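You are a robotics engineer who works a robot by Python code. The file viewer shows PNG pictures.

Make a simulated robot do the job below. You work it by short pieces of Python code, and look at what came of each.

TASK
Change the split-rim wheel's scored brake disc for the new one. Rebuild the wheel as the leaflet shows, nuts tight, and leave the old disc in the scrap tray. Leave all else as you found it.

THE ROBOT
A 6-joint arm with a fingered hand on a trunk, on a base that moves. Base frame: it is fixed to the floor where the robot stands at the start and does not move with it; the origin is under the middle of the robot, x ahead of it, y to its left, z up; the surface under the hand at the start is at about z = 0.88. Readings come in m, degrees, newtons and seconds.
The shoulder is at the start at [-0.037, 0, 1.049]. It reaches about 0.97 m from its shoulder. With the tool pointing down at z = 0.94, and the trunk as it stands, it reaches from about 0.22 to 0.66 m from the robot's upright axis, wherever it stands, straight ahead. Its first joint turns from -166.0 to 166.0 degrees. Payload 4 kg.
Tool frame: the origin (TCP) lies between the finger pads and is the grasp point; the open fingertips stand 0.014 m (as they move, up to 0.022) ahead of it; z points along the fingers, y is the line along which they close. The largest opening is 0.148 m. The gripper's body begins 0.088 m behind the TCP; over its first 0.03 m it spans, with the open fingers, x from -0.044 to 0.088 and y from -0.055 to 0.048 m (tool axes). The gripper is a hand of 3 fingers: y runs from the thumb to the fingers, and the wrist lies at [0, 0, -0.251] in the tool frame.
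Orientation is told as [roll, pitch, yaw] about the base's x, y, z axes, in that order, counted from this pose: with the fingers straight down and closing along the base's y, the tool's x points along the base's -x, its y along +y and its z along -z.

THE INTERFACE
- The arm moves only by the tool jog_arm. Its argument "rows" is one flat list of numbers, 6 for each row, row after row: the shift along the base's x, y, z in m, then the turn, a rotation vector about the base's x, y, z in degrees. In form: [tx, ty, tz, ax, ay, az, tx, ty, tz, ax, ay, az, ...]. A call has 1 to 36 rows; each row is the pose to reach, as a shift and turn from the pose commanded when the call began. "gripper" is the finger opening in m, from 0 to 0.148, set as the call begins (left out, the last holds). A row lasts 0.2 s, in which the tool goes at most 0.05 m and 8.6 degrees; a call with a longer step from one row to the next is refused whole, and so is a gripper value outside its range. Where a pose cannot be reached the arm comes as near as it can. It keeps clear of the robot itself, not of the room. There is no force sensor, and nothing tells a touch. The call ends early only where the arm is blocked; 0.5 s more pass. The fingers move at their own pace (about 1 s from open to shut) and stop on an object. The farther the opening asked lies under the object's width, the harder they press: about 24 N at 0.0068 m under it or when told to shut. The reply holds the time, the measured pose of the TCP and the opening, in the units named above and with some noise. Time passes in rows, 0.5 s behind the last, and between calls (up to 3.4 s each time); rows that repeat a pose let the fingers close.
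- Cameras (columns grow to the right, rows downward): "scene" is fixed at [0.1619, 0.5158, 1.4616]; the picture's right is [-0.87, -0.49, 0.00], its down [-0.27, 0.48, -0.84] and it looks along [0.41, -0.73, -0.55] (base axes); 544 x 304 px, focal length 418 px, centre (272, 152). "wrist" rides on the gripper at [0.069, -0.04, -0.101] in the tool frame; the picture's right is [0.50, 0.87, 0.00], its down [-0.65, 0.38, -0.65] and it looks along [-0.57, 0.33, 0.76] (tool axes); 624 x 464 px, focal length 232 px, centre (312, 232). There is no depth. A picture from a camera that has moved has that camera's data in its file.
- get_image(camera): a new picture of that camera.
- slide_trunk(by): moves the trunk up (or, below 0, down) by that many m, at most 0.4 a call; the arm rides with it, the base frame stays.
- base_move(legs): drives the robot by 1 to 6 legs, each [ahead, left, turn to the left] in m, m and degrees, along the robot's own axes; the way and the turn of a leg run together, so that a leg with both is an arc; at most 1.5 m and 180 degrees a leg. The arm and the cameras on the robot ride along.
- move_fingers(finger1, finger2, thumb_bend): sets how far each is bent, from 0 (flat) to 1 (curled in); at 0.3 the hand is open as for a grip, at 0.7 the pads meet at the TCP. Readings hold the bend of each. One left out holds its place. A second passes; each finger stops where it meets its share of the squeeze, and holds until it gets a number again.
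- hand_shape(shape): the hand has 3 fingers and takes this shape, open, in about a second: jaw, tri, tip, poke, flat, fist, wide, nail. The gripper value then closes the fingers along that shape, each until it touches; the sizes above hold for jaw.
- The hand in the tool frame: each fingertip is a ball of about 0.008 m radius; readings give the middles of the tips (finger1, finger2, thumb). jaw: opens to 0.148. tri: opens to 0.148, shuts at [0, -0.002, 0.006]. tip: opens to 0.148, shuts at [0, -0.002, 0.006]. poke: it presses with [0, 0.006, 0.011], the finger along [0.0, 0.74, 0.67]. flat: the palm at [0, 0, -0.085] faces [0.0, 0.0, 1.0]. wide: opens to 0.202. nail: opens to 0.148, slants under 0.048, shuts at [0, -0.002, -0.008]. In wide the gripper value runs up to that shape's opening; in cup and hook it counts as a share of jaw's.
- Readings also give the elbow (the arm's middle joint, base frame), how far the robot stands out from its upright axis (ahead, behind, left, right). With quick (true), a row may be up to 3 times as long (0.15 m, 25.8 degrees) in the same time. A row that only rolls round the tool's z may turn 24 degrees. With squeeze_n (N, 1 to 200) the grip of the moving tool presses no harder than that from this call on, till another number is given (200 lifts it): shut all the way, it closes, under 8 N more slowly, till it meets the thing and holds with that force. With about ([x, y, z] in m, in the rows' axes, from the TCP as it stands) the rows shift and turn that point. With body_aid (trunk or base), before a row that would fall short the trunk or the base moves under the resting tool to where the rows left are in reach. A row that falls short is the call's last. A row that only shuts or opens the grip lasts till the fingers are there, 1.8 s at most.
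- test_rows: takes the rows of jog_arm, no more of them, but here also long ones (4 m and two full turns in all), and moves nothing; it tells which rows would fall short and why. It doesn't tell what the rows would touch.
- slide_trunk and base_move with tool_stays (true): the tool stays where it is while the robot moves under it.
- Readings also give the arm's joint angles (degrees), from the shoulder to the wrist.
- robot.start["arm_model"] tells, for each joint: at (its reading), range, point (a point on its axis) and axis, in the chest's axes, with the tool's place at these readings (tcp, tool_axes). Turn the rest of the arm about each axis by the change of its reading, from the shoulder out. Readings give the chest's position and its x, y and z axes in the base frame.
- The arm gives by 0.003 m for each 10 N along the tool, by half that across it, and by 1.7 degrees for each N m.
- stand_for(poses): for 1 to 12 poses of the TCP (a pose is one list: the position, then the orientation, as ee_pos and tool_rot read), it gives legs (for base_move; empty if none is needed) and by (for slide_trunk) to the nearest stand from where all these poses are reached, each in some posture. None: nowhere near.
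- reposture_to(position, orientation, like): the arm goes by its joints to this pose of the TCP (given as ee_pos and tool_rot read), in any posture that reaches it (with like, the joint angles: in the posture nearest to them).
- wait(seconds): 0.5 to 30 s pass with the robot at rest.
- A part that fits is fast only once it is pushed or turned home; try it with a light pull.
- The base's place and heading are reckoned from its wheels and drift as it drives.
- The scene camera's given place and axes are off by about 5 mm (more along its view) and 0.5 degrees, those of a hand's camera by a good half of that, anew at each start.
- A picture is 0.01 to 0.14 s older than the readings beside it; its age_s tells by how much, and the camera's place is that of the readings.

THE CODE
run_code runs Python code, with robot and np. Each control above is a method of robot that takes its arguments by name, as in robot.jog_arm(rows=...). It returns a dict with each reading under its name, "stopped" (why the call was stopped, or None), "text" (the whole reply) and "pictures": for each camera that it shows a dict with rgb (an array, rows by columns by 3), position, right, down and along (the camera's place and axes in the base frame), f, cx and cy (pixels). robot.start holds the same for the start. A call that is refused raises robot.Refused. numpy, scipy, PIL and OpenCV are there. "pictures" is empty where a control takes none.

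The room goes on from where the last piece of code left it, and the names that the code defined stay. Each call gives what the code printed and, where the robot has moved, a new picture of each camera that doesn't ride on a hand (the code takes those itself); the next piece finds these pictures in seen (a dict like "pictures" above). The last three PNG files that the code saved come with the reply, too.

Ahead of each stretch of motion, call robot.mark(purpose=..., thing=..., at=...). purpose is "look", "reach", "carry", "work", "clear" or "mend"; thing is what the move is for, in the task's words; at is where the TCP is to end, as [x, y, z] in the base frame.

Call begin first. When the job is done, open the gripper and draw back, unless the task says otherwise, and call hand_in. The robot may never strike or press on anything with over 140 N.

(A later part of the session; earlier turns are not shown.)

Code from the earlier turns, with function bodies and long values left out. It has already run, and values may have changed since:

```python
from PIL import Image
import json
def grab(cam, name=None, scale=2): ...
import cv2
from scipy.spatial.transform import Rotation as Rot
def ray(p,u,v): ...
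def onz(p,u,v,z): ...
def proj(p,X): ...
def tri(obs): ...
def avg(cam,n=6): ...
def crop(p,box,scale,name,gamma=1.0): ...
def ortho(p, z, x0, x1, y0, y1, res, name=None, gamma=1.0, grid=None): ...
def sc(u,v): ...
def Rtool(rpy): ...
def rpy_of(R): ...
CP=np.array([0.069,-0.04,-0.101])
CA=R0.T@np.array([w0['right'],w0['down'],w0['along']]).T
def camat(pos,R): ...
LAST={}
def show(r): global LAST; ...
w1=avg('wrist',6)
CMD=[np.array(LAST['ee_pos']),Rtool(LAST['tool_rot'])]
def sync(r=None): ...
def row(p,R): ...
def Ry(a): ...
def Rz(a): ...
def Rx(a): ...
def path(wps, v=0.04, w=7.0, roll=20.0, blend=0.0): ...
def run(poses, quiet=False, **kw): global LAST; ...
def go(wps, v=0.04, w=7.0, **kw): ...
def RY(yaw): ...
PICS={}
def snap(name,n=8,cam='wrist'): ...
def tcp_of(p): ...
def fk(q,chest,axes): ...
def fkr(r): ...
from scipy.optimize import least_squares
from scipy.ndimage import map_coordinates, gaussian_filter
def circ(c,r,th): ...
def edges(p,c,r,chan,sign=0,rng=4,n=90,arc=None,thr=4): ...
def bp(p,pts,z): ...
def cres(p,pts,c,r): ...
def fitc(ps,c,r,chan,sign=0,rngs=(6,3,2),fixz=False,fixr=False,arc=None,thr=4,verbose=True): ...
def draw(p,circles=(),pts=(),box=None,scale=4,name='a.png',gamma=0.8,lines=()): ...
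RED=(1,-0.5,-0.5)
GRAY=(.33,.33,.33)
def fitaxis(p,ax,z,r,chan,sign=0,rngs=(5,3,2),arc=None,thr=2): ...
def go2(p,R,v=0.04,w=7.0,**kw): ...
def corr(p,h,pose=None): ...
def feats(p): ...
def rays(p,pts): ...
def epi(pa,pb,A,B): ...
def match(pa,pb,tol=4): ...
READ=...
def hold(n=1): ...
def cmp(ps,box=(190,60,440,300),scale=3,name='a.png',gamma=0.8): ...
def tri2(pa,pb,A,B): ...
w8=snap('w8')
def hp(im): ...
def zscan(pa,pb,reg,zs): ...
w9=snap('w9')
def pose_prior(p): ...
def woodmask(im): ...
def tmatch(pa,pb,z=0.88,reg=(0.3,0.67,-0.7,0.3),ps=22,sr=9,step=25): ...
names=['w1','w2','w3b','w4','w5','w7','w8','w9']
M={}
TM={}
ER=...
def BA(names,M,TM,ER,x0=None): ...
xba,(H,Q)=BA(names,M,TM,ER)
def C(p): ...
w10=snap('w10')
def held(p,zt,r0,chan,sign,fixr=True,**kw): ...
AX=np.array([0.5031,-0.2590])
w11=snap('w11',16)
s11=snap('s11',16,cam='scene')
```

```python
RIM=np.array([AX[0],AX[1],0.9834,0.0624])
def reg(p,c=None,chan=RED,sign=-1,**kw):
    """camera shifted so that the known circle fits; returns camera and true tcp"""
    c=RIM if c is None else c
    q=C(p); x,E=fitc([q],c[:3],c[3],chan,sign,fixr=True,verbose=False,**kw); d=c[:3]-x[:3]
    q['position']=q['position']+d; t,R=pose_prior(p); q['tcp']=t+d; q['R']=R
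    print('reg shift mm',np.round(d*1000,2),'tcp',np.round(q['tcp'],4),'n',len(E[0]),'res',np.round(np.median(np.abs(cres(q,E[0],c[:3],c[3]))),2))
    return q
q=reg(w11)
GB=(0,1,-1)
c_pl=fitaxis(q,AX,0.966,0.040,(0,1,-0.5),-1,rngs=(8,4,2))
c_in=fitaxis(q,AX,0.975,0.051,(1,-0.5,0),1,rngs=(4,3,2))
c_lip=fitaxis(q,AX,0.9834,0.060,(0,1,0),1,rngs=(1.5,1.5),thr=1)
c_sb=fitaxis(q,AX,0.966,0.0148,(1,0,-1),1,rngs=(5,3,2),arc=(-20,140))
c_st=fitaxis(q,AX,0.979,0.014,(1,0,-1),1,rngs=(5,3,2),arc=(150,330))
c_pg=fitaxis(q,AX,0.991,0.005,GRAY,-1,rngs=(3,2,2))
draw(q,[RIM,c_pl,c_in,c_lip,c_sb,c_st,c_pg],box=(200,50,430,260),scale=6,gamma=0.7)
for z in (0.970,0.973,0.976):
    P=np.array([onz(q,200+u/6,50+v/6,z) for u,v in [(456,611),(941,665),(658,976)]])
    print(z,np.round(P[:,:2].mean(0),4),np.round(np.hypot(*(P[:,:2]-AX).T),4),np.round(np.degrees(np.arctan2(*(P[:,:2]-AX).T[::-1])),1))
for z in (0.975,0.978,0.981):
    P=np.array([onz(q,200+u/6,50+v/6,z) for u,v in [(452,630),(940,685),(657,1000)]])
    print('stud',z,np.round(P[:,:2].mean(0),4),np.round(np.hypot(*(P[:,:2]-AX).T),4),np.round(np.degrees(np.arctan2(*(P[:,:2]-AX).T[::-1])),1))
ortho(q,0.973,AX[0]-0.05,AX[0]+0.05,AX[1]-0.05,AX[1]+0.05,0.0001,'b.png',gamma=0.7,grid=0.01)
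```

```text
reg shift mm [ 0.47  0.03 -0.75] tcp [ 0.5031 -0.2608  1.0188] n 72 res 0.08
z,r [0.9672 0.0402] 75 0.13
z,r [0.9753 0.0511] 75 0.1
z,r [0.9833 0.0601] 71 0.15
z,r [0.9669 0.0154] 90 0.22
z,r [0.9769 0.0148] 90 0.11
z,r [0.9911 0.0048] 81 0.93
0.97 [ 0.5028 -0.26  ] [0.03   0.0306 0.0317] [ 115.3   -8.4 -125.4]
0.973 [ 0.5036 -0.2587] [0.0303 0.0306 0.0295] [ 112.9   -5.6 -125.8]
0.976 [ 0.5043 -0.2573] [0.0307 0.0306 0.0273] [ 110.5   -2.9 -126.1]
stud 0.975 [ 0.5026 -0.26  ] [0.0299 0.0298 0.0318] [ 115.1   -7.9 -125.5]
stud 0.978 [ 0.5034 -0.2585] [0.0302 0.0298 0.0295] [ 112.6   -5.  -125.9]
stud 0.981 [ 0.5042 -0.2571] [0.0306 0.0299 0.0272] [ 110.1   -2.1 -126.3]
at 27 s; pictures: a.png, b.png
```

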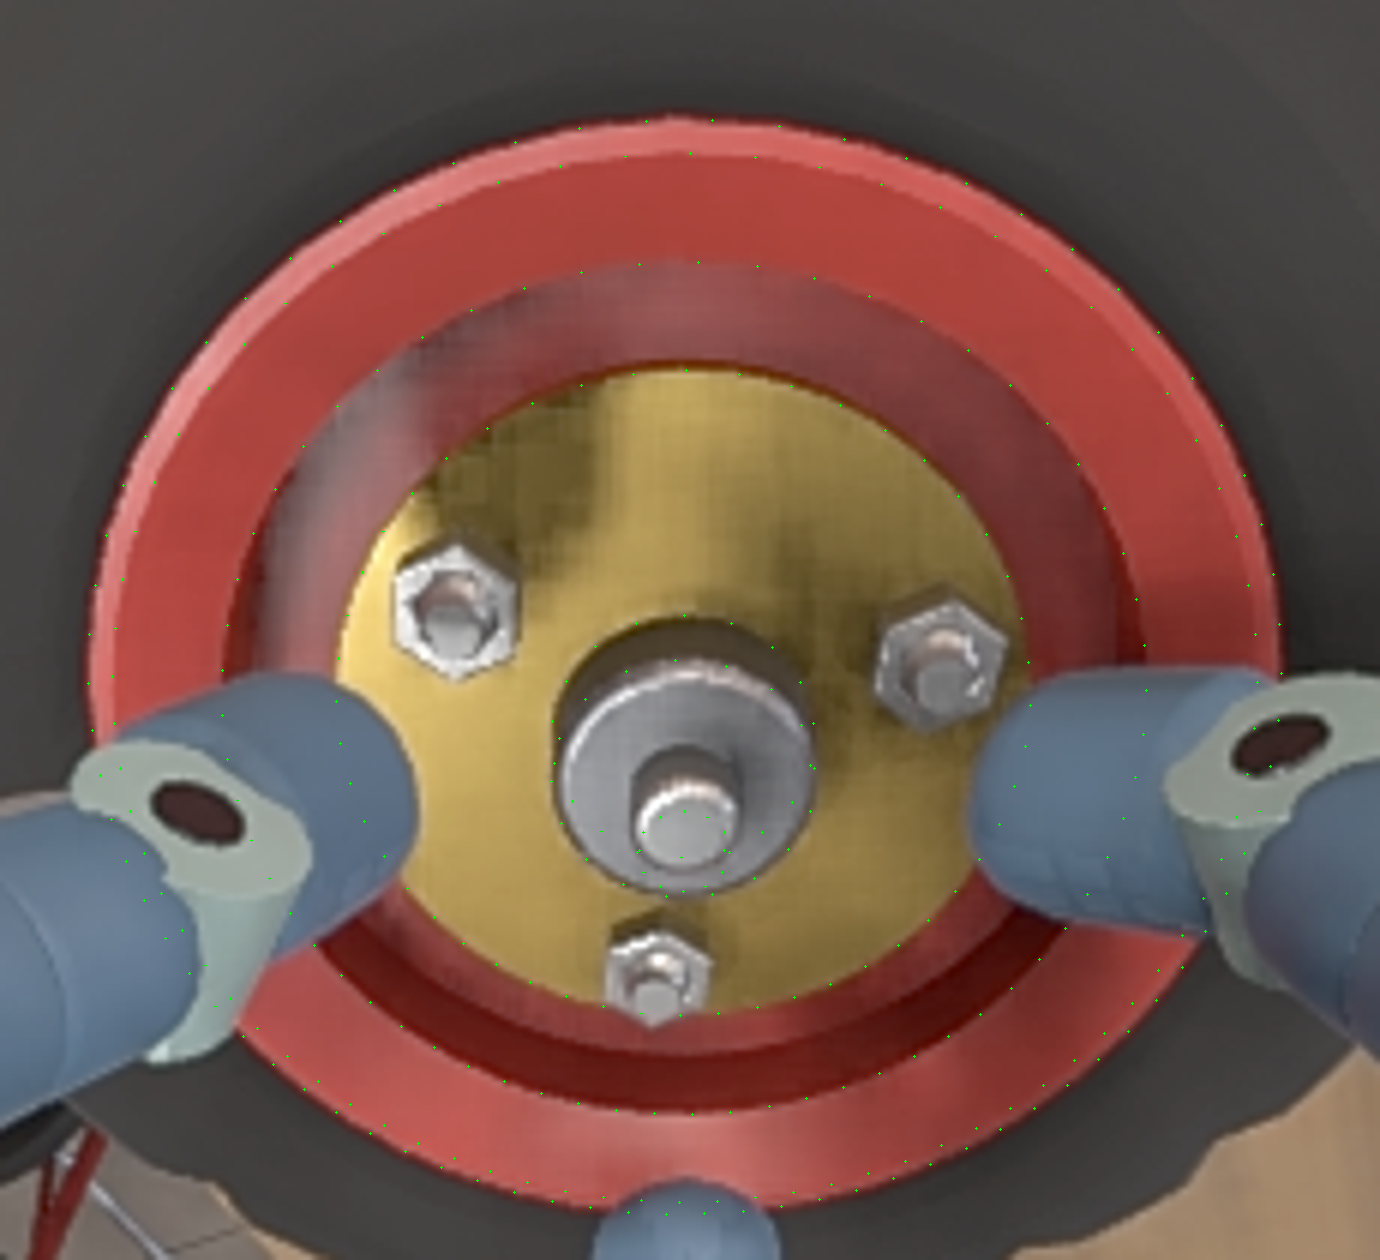

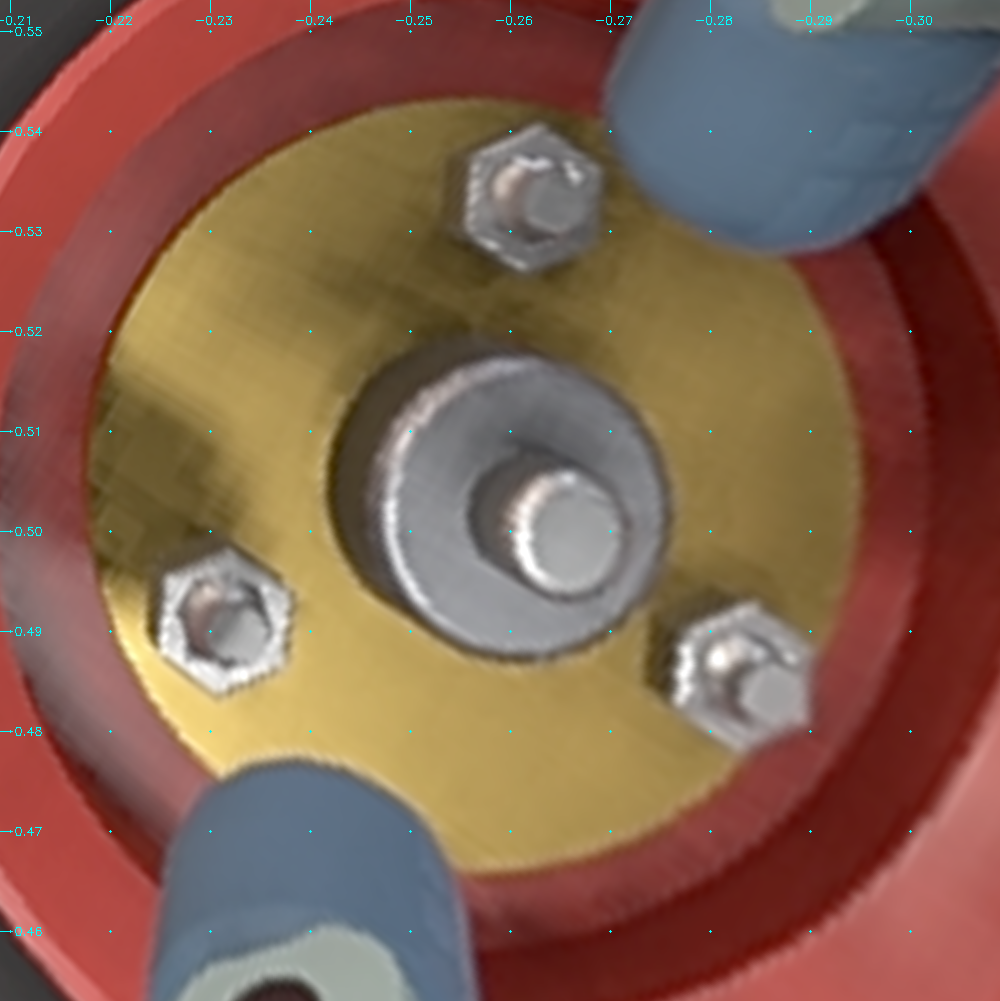

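```python
def toolcam(p=None):
    A=Rot.from_rotvec(H[3:],degrees=True).as_matrix()@CA
    d=dict(position=CP+H[:3],right=A[:,0],down=A[:,1],along=A[:,2],f=232.3,cx=312,cy=232)
    if p is not None: d['rgb']=p['rgb']
    return d
TC=toolcam()
def onplane(u,v,n,d):
    o,dd=ray(TC,u,v); t=(d-o@n)/(dd@n); return o+t*dd
for nm,pts in [('open',[(275,288),(243,413)]),('0.07',[(441,362),(272,413)]),('0.06',[(458,369),(290,414)]),('0.028',[(521,394),(370,426)])]:
    print(nm,[np.round(onplane(u/2,v/2,np.array([1.,0,0]),dx)*1000,1) for (u,v),dx in zip(pts,(0.009,0.0105))])
def tipcirc(im,X,r,box,scale,col=(0,255,0)):
    d=X-TC['position']; L=np.linalg.norm(d); d/=L; a=np.cross(d,[0,0,1]); a/=np.linalg.norm(a); b=np.cross(d,a)
    th=np.linspace(0,2*np.pi,40); P=X+r*(np.outer(np.cos(th),a)+np.outer(np.sin(th),b))
    for uv in (proj(TC,P)-box[:2])*scale: cv2.circle(im,tuple(np.round(uv).astype(int)),1,col,-1)
def drawtips(p,tips,box=(190,110,440,310),scale=4):
    im=draw(p,box=box,scale=scale,name=None,gamma=0.7)
    for X in tips: tipcirc(im,np.array(X),0.008,np.array(box),scale)
    return im
def tips_w(w): 
    r=w/2+0.008; return [[r*0.866,r*0.5,0.006],[-r*0.866,r*0.5,0.006],[0,-r,0.006]]
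Image.fromarray(np.hstack([drawtips(w11,tips_w(0.056),scale=3.3),drawtips(w8,tips_w(0.027),scale=3.3)])).save('a.png')
Image.fromarray(drawtips(w1,tips_w(0.148),box=(80,90,560,330),scale=3)).save('b.png')
```

```text
open [array([  9. , -79.4, -15.9]), array([ 10.5, -67. , -47.7])]
0.07 [array([  9. , -49.8, -15.4]), array([ 10.5, -64.5, -45.9])]
0.06 [array([  9. , -46.4, -15.2]), array([ 10.5, -62.7, -44.9])]
0.028 [array([  9. , -33. , -13.9]), array([ 10.5, -53.4, -41.3])]
at 27 s; pictures: a.png, b.png
```

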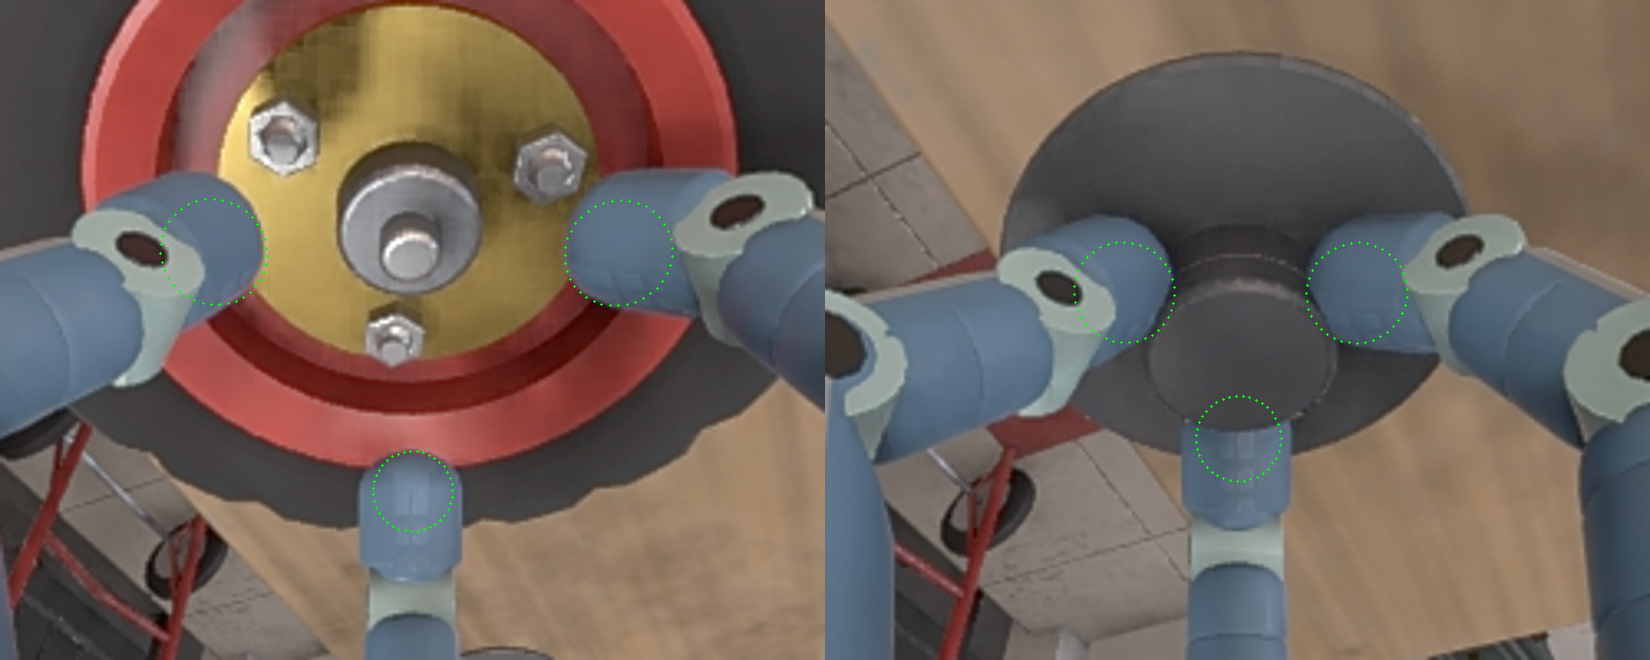

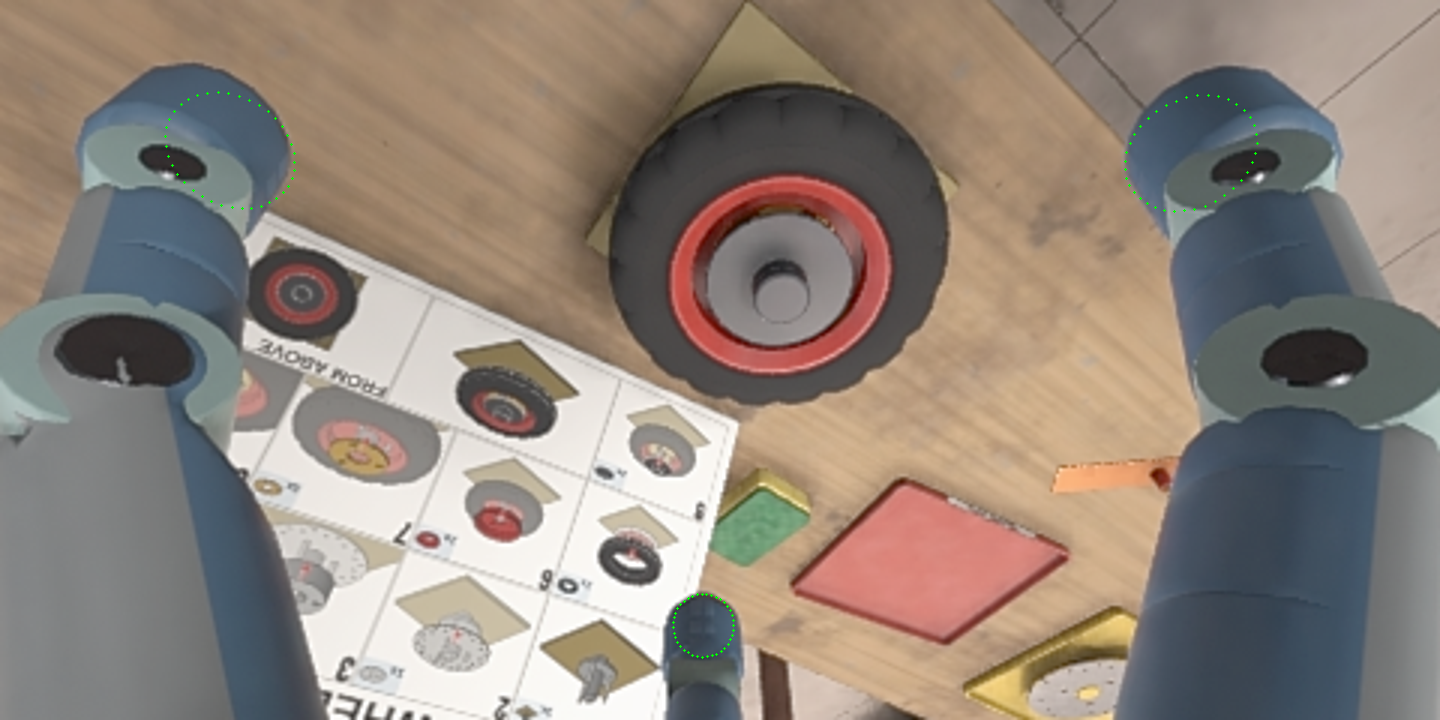

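```python
def rho(b): return 0.008+0.185*(0.7-b)
def bend_for(sep): return 0.7-(sep/np.sqrt(3)-0.008)/0.185
RS=0.030; TH=np.array([-126.2,-6.2,113.8]); STUD=[AX+RS*np.array([np.cos(np.radians(a)),np.sin(np.radians(a))]) for a in TH]
ZP=0.9670
PAIRDIR={'t1':np.array([0.866,-0.5,0]),'t2':np.array([-0.866,-0.5,0])}
RHO=0.0158
def pinch_pose(xy,zball,yaw,pair='t1',rh=RHO):
    R=RY(yaw); return np.array([xy[0],xy[1],zball])-R@(PAIRDIR[pair]*0.5*rh+[0,0,0.006]),R
def pinch_of(t,R,pair='t1',rh=RHO): return t+R@(PAIRDIR[pair]*0.5*rh+[0,0,0.006])
def fingers(**k):
    global LAST
    r=robot.move_fingers(**k); LAST=r
    print('  fingers',r['stopped'],r['bend'],np.round(np.array(r['fingertips'])*1000,1).tolist(),r['ee_pos']); return r
BO=bend_for(0.036); print(BO)
OFF=np.array([0,0.0018,0.001])
p,R=pinch_pose(STUD[0],0.990,TH[0]-30)
robot.mark(purpose='reach',thing='wheel nut 1',at=[float(x) for x in p-[0,0,0.014]])
fingers(finger1=BO,thumb_bend=BO,finger2=0.3)
r=go([(p+OFF+[0,0,0.012],R,0.015),(p+OFF,R,0.006)],squeeze_n=200)
print(r['fingertips'])
w12=snap('w12'); q=reg(w12); print('pinch err mm',np.round((pinch_of(q['tcp'],q['R'])-[*STUD[0],0.990])*1000,2))
draw(q,[RIM],pts=[[*s,0.977] for s in STUD],box=(170,60,460,330),scale=4.5,gamma=0.7)
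```

```text
0.6308940016712079
  fingers None [0.63, 0.41, 0.63] [[18.9, 10.8, 5.9], [-54.9, 30.8, 6.5], [0.1, -20.9, 6.3]] [0.5025, -0.2602, 1.0196]
t 29.5 stopped None pos [0.4791, -0.2882, 0.9975] rot [-0.1, -0.1, -156.1] w 0.0213 bend [0.63, 0.3, 0.63]
   q [27.8, 21.6, 0.0, 109.2, 3.8, 44.4, 35.7] base [0.0773, -0.072, 0.3] trunk [-0.299, 0.018] out [0.474, 0.26, 0.352, 0.292]
   err mm [-1.6 -0.4  0.5] deg [0.1 0.1 0.1] w 0.0213
[[0.0189, 0.0108, 0.0059], [-0.0716, 0.041, 0.0062], [0.0001, -0.0209, 0.0063]]
reg shift mm [ 0.04 -0.15 -0.34] tcp [ 0.4791 -0.2889  0.9966] n 57 res 0.03
pinch err mm [-1.61  0.7   0.6 ]
at 29 s; pictures: scene, a.png
```

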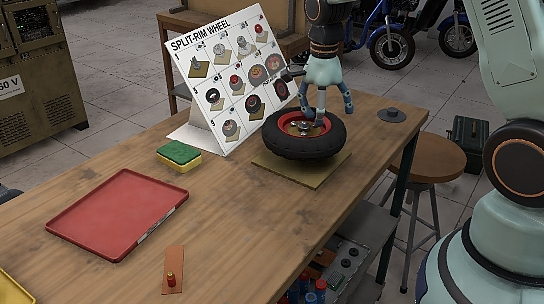

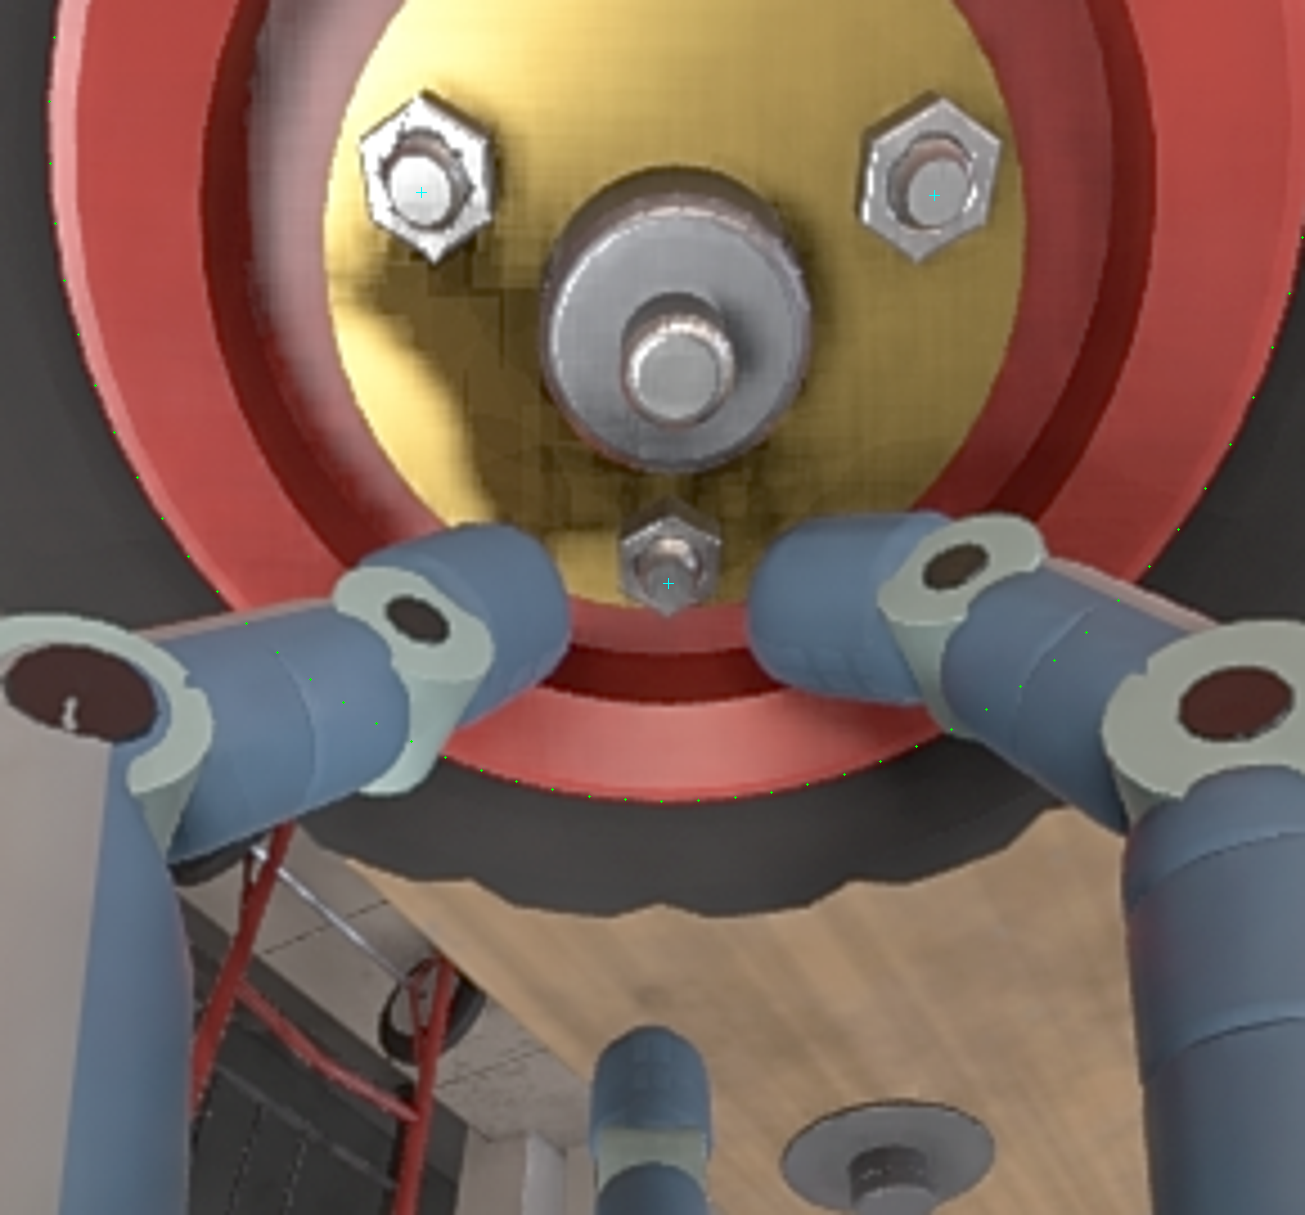

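```python
def perr(q,k,z,pair='t1'):
    e=pinch_of(q['tcp'],q['R'],pair)-[*STUD[k],z]; print('  pinch err mm',np.round(e*1000,2),'yaw',round(rpy_of(q['R'])[2],1)); return e
OFF=OFF-np.array([-0.0016,0.0007,0.0006])
ZB=0.9757
p,R=pinch_pose(STUD[0],ZB,TH[0]-30)
r=go([(p+OFF,R,0.005)])
w13=snap('w13'); q=reg(w13); e=perr(q,0,ZB)
draw(q,box=(230,110,400,260),scale=7,gamma=0.7)
```

```text
t 30.8 stopped None pos [0.4811, -0.2891, 0.9825] rot [0.0, -0.1, -156.1] w 0.0212 bend [0.63, 0.3, 0.63]
   q [27.8, 23.2, 0.0, 109.4, 4.0, 42.5, 35.5] base [0.0773, -0.072, 0.3] trunk [-0.299, 0.018] out [0.475, 0.26, 0.352, 0.294]
   err mm [-1.2 -0.6  0.4] deg [-0.   0.1  0.1] w 0.0212
reg shift mm [ 0.46 -0.2   0.12] tcp [ 0.4809 -0.2898  0.9823] n 58 res 0.09
  pinch err mm [ 0.22 -0.17  0.62] yaw -156.1
at 31 s; pictures: scene, a.png
```

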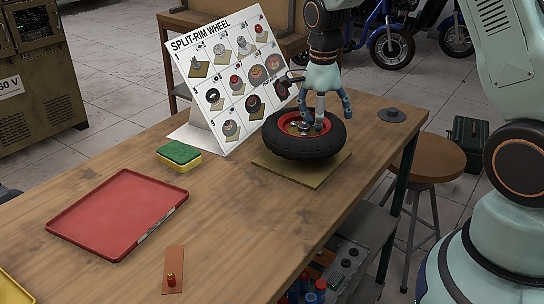

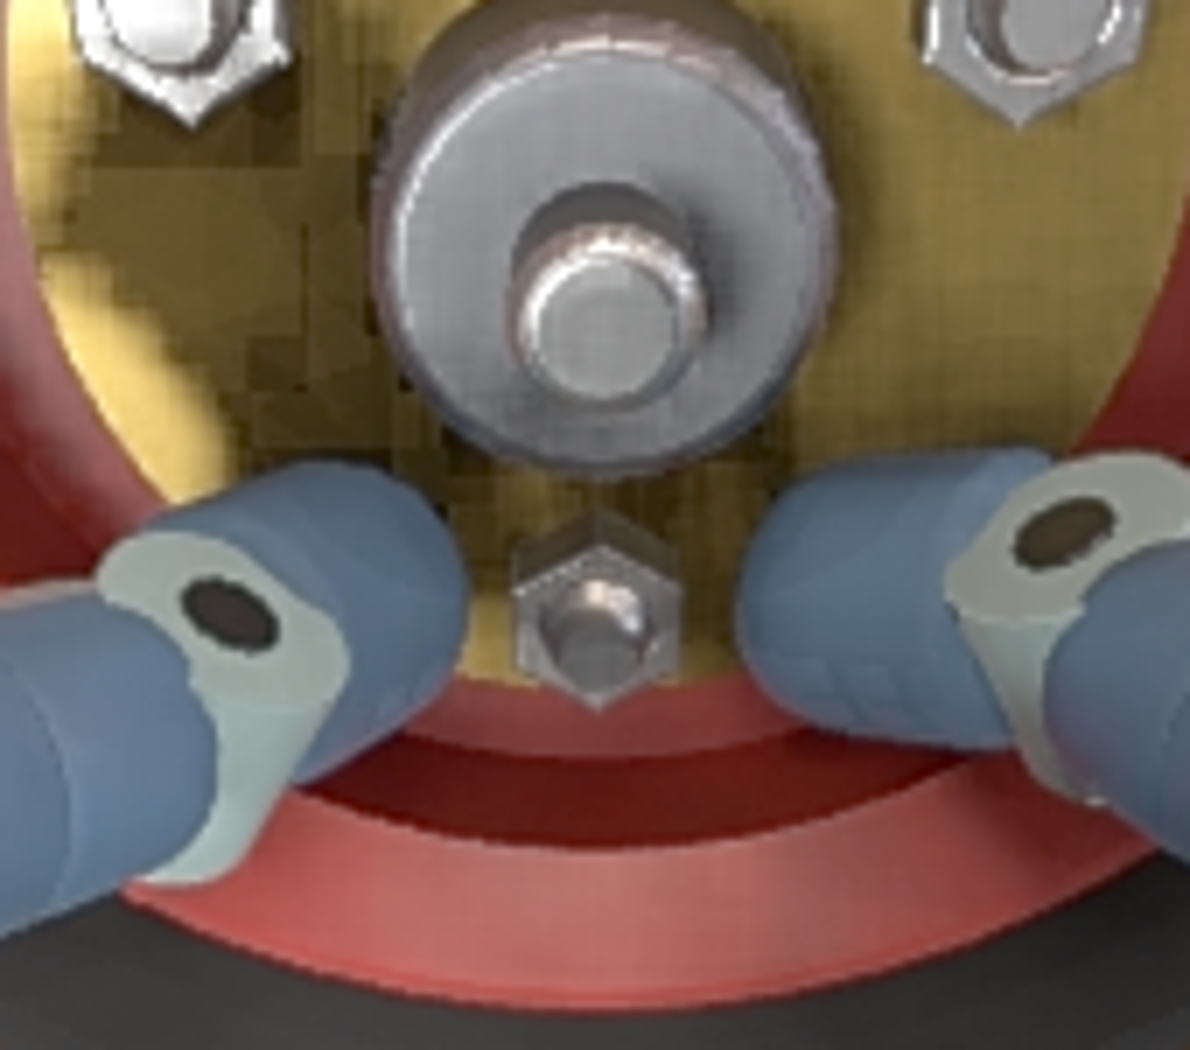

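```python
OFF=OFF-np.array([0,0,0.0009])
r=go([(p+OFF,R,0.005)],quiet=True)
robot.mark(purpose='work',thing='wheel nut 1',at=[float(x) for x in p])
fingers(finger1=0.7,thumb_bend=0.7)
w14=snap('w14'); q=reg(w14); e=perr(q,0,ZB)
draw(q,box=(230,110,400,260),scale=7,gamma=0.7)
```

```text
err mm [-1.9 -0.4  2.5] deg [0.  0.  0.1] w 0.0209
  fingers None [0.66, 0.3, 0.68] [[13.3, 8.0, 7.4], [-71.6, 41.0, 6.2], [-0.2, -8.3, 3.9]] [0.4794, -0.2898, 0.9842]
reg shift mm [-0.15  0.69 -0.09] tcp [ 0.4788 -0.2896  0.9842] n 52 res 0.1
  pinch err mm [-1.96  0.05  2.49] yaw -156.0
at 33 s; pictures: scene, a.png
```

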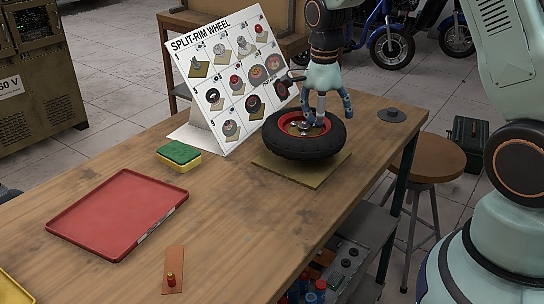

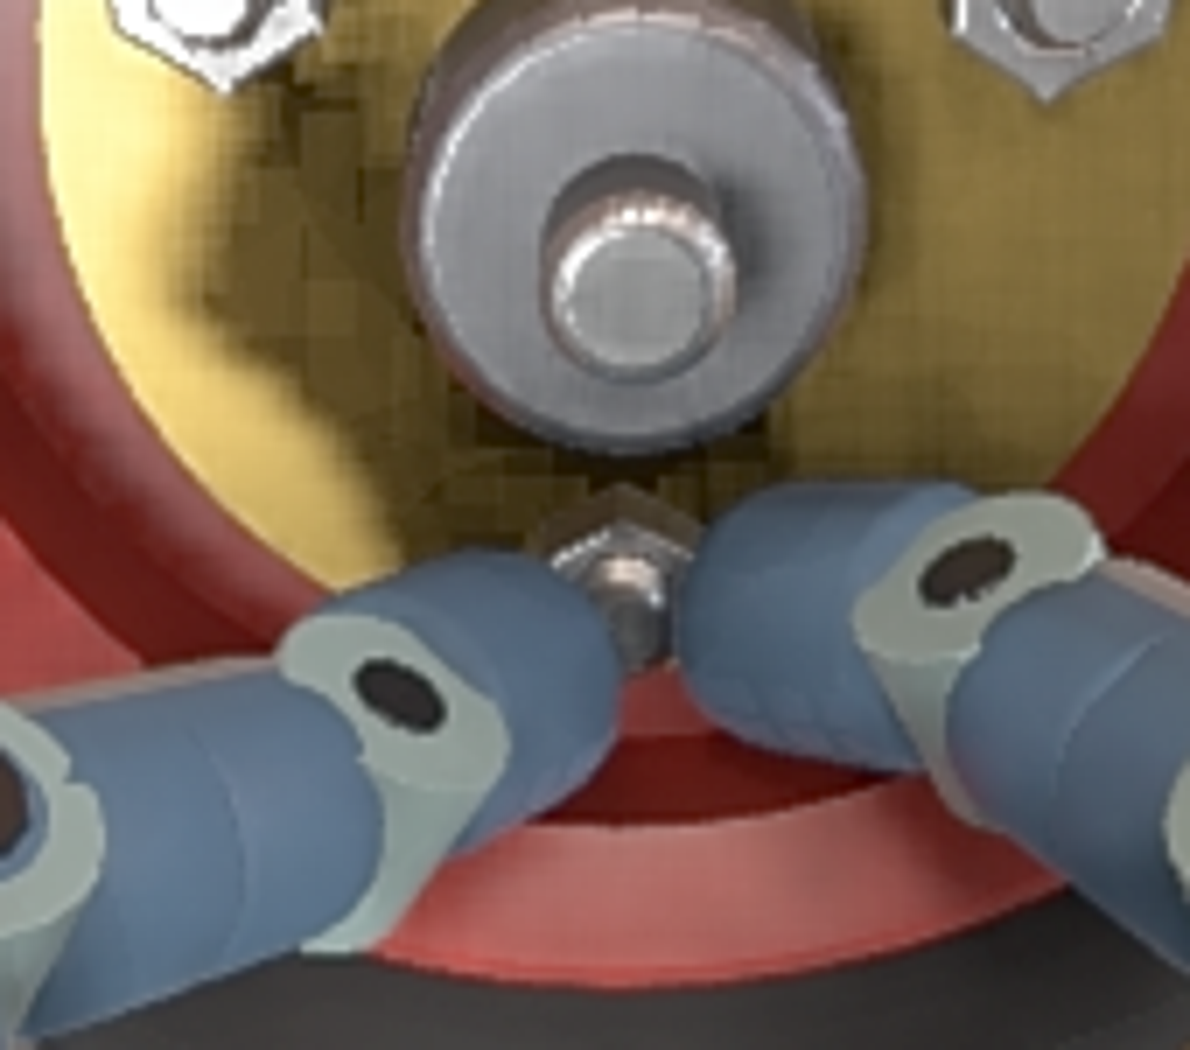

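```python
robot.mark(purpose='mend',thing='wheel nut 1',at=[float(x) for x in p-[0,0,0.002]])
fingers(finger1=BO,thumb_bend=BO)
w15=snap('w15'); q=reg(w15); e=perr(q,0,ZB); print('cmd-true mm',np.round((CMD[0]-q['tcp'])*1000,2))
r=go([(CMD[0]-[0,0,0.002],R,0.001)],quiet=True); print(r['fingertips'])
w16=snap('w16'); q=reg(w16); e=perr(q,0,ZB); print('cmd-true mm',np.round((CMD[0]-q['tcp'])*1000,2))
cmp([w13,w15,w16],box=(255,140,375,250),scale=4.5,gamma=0.7)
```

```text
fingers None [0.65, 0.3, 0.63] [[14.5, 7.9, 7.8], [-71.6, 41.0, 6.2], [0.3, -17.2, 3.6]] [0.4809, -0.2887, 0.9839]
reg shift mm [ 0.49 -0.33  0.91] tcp [ 0.4816 -0.2905  0.9845] n 56 res 0.09
  pinch err mm [ 0.87 -0.91  2.77] yaw -156.1
cmd-true mm [ 0.75  2.   -3.26]
   err mm [-1.9 -1.2  1.7] deg [0.3 0.1 0.1] w 0.0168
[[0.0171, 0.0099, 0.0041], [-0.0716, 0.041, 0.0062], [0.0003, -0.0172, 0.0036]]
reg shift mm [-0.34  0.11  0.2 ] tcp [ 0.4803 -0.2903  0.9817] n 55 res 0.1
  pinch err mm [-0.42 -0.71 -0.  ] yaw -156.1
cmd-true mm [ 2.    1.83 -2.48]
at 35 s; pictures: scene, a.png
```

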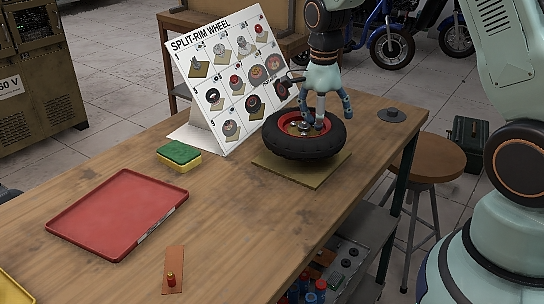

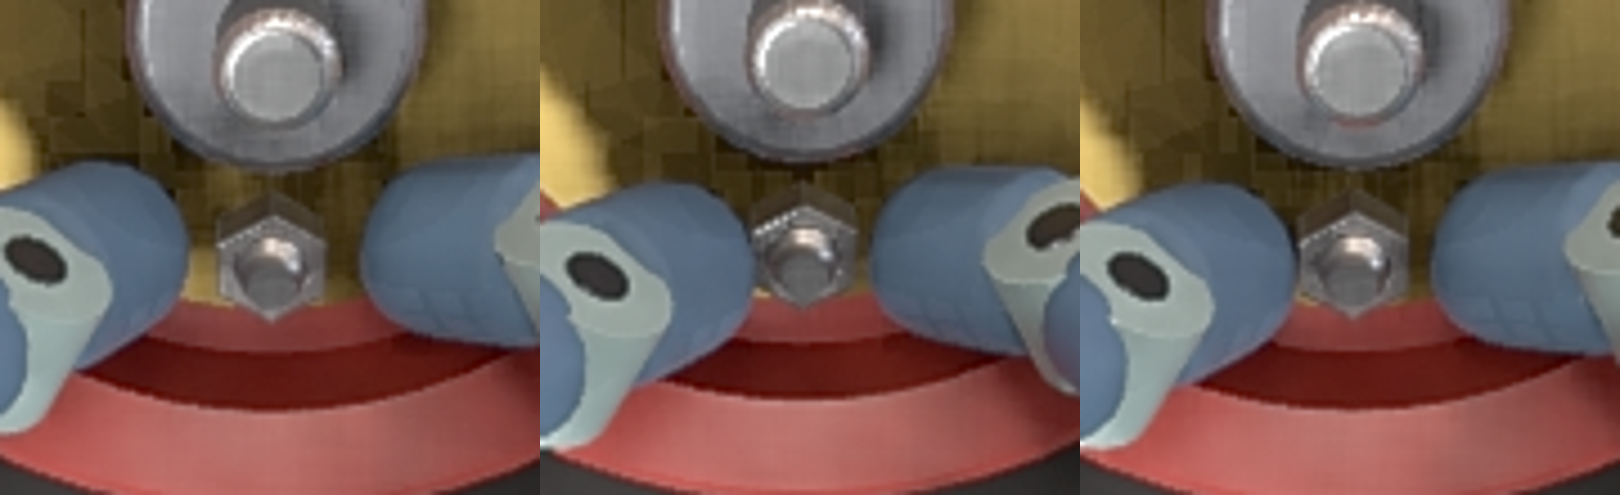

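```python
import re
def ctl_tips(d):
    t=robot.test_rows(rows=list(d)+[0,0,0])['text']; return np.array(json.loads(re.search(r'(\[\[.*\]\])',t).group(1)))
def ctl_fine():
    return np.mean([ctl_tips([s,s,s])-s for s in (np.arange(5)-2)*0.0002],0)
T=ctl_fine(); print(T)
mine=np.array([CMD[0]+CMD[1]@np.array(t) for t in LAST['fingertips']]); print(np.round((T-mine)*1000,1))
print(LAST['text']); print(fkr(LAST)[0],CMD[0])
```

```text
[[ 0.5008 -0.2912  0.974 ]
 [ 0.433  -0.3552  0.9732]
 [ 0.4744 -0.2734  0.975 ]]
[[-1.2 -0.6 -1.1]
 [-0.4 -0.3  0.2]
 [-1.2 -0.8 -0.6]]
time_s: 35.0
ee_pos: [0.4804, -0.2897, 0.9809]
tool_rot: [-0.3, 0.0, -156.1]
gripper_width: 0.0168
shape: fingers
bend: [0.64, 0.3, 0.63]
fingertips: [[0.0171, 0.0099, 0.0041], [-0.0716, 0.041, 0.0062], [0.0003, -0.0172, 0.0036]]
joint angles: [27.8, 23.3, 0.0, 109.4, 4.1, 42.3, 35.4]
elbow: [0.257, -0.1576, 1.4636]
joints allow a turn about the tool's z of: [130.0, -200.0]
trunk travel left (down, up): [-0.299, 0.018]
robot x, y, heading: [0.0772, -0.072, 0.3]
stands out: [0.474, 0.26, 0.352, 0.294]
chest position: [0.0321, -0.0737, 1.1553]
chest axes: [[0.995, 0.0002, -0.1001], [-0.0002, 1.0, -0.0002], [0.1001, 0.0002, 0.995]]
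[ 0.48155949 -0.28905239  0.9825106 ] [ 0.48231623 -0.28848371  0.9792    ]
at 35 s; pictures: scene
```

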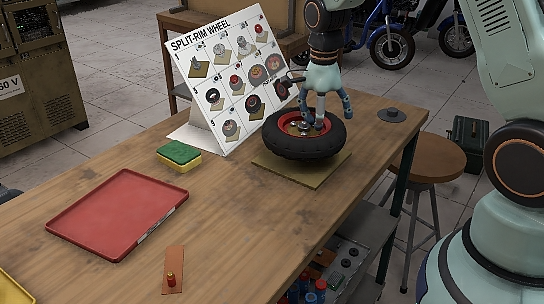

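```python
r=go([(CMD[0]-[0,0,0.0015],R,0.001)],quiet=True); print(r['fingertips'])
w17=snap('w17'); q=reg(w17); e=perr(q,0,ZB); print('cmd-true mm',np.round((CMD[0]-q['tcp'])*1000,2))
robot.mark(purpose='work',thing='wheel nut 1',at=[float(x) for x in p])
fingers(finger1=0.675,thumb_bend=0.662)
w18=snap('w18'); q=reg(w18); e=perr(q,0,ZB); print('cmd-true mm',np.round((CMD[0]-q['tcp'])*1000,2))
cmp([w17,w18],box=(255,140,375,250),scale=6.5,gamma=0.7)
```

```text
err mm [1.  0.3 4.7] deg [-0.1 -0.3 -0. ] w 0.0119
[[0.0121, 0.007, 0.007], [-0.0716, 0.041, 0.0062], [0.0003, -0.0172, 0.0036]]
reg shift mm [-0.31  0.11  0.44] tcp [ 0.4818 -0.29    0.9831] n 57 res 0.09
  pinch err mm [ 1.12 -0.43  1.43] yaw -156.1
cmd-true mm [ 0.5   1.52 -5.42]
  fingers None [0.68, 0.3, 0.66] [[10.5, 6.8, 6.5], [-71.6, 41.0, 6.2], [0.0, -15.9, 5.7]] [0.4824, -0.2894, 0.9812]
reg shift mm [ 0.13 -0.24  1.16] tcp [ 0.4826 -0.2901  0.9828] n 56 res 0.11
  pinch err mm [ 1.9  -0.51  1.1 ] yaw -156.1
cmd-true mm [-0.28  1.61 -5.09]
at 37 s; pictures: scene, a.png
```

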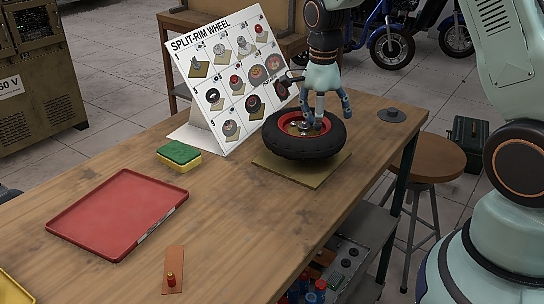

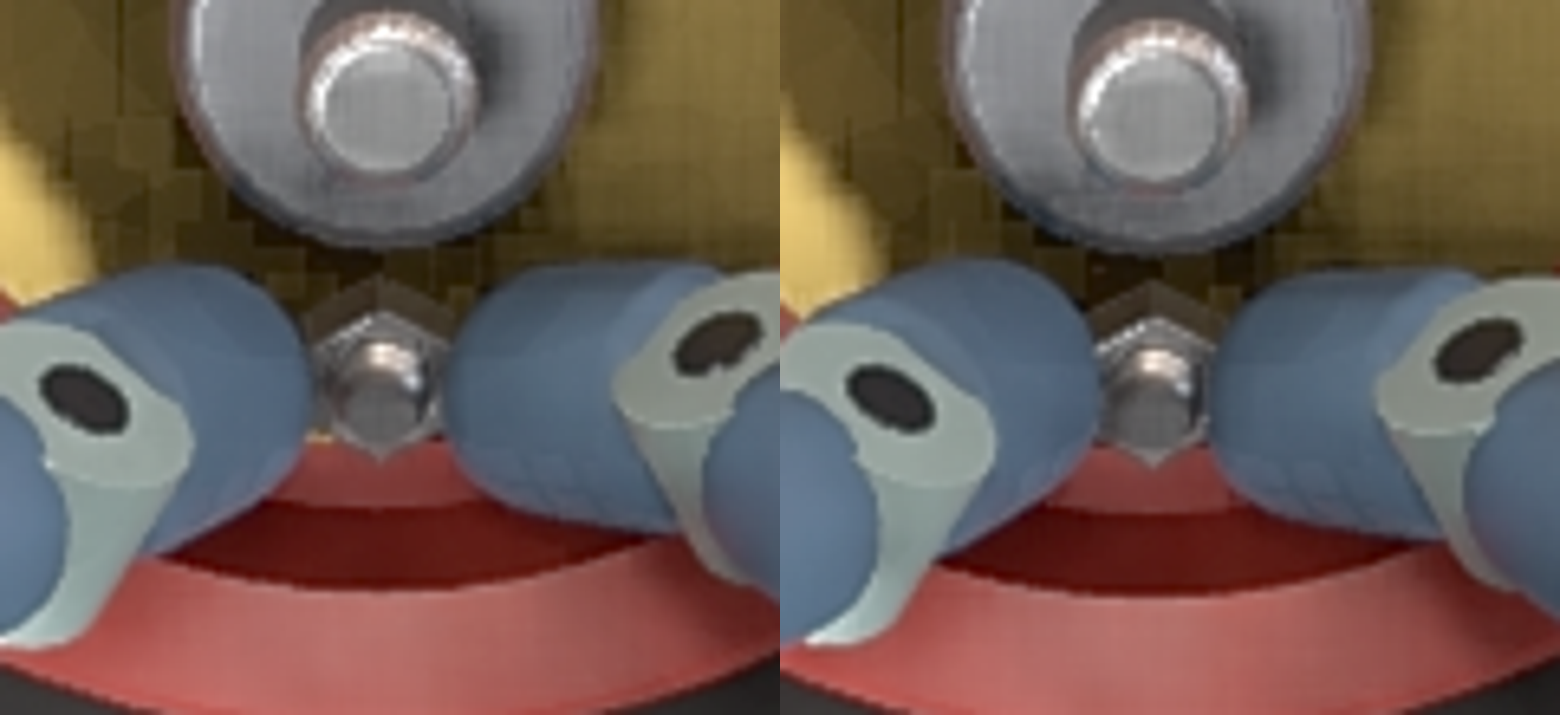

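```python
def turn_about(S,true0,ang,dz=0.0,step=7.5,dxy=(0,0)):
    n=int(np.ceil(abs(ang)/step)); off=CMD[0]-true0; S3=np.array([S[0],S[1],0]); out=[]
    for i in range(1,n+1):
        f=i/n; Rr=Rz(ang*f); out.append((S3+Rr@(true0-S3)+off+np.array([dxy[0],dxy[1],dz])*f,Rr@CMD[1]))
    return out
r=run(turn_about(STUD[0],q['tcp'],30,dz=0.002,step=5),quiet=True); print(r['fingertips'],r['bend'])
w19=snap('w19'); q=reg(w19); e=perr(q,0,ZB); print('cmd-true mm',np.round((CMD[0]-q['tcp'])*1000,2))
cmp([w18,w19],box=(255,120,375,250),scale=6.5,gamma=0.7)
```

```text
err mm [-2.3 -0.5  2.7] deg [ 0.3  0.  -0.2] w 0.0125
[[0.016, 0.0096, 0.0051], [-0.0716, 0.041, 0.0062], [0.0, -0.0127, 0.0046]] [0.65, 0.3, 0.66]
reg shift mm [0.3  0.26 0.08] tcp [ 0.4837 -0.2905  0.982 ] n 59 res 0.13
  pinch err mm [-0.75  0.54  0.33] yaw -126.4
cmd-true mm [ 2.38  1.58 -2.3 ]
at 39 s; pictures: scene, a.png
```

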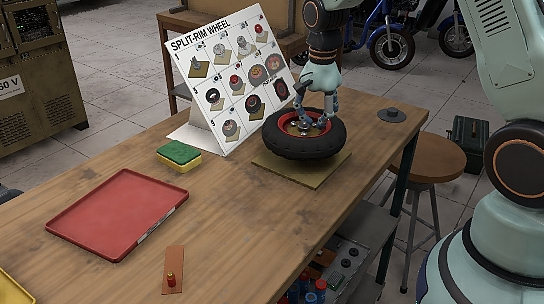

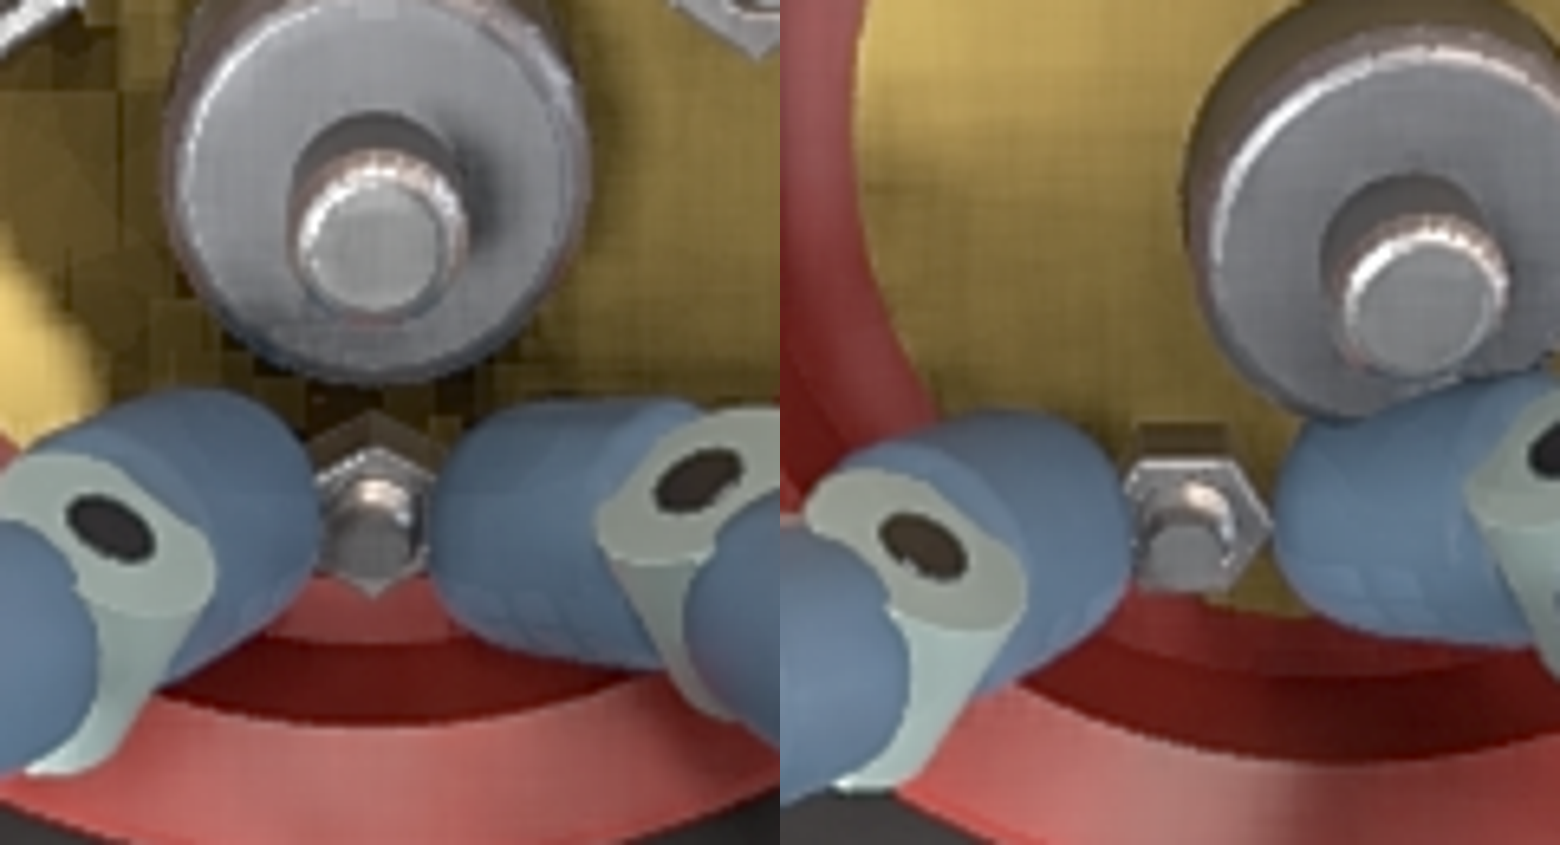

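```python
OFF=np.array([0.0014,0.0014,0.0])
robot.mark(purpose='mend',thing='wheel nut 1',at=[0.479,-0.289,0.983])
p1,R1=pinch_pose(STUD[0],0.984,TH[0]-30+15); p2,R2=pinch_pose(STUD[0],0.984,TH[0]-30-8)
r=go([(CMD[0]+[0,0,0.005],CMD[1],0.003),(p1+OFF,R1,0.004),(p2+OFF,R2,0.004)],quiet=True)
fingers(finger1=0.61,thumb_bend=0.61)
p3,R3=pinch_pose(STUD[0],0.9768,TH[0]-30-8)
r=go([(p3+OFF,R3,0.003)],quiet=True); print(r['fingertips'])
w20=snap('w20'); q=reg(w20); e=perr(q,0,0.9768); print('cmd-true mm',np.round((CMD[0]-q['tcp'])*1000,2))
cmp([w20],box=(255,120,375,250),scale=6.5,gamma=0.7)
```

```text
err mm [-1.4 -0.6 -0.6] deg [-0.1  0.1  0.1] w 0.0103
  fingers None [0.61, 0.3, 0.61] [[21.1, 11.7, 6.2], [-71.6, 41.0, 6.2], [0.7, -25.0, 6.0]] [0.4799, -0.2878, 0.9898]
   err mm [-1.9 -0.1  1. ] deg [-0.2 -0.1  0.3] w 0.0272
[[0.0211, 0.0117, 0.0062], [-0.0716, 0.041, 0.0062], [0.0007, -0.025, 0.006]]
reg shift mm [ 0.26  0.43 -0.05] tcp [ 0.4801 -0.2883  0.9836] n 58 res 0.11
  pinch err mm [0.21 0.58 0.8 ] yaw -163.9
cmd-true mm [ 1.17  0.83 -0.8 ]
at 43 s; pictures: scene, a.png
```

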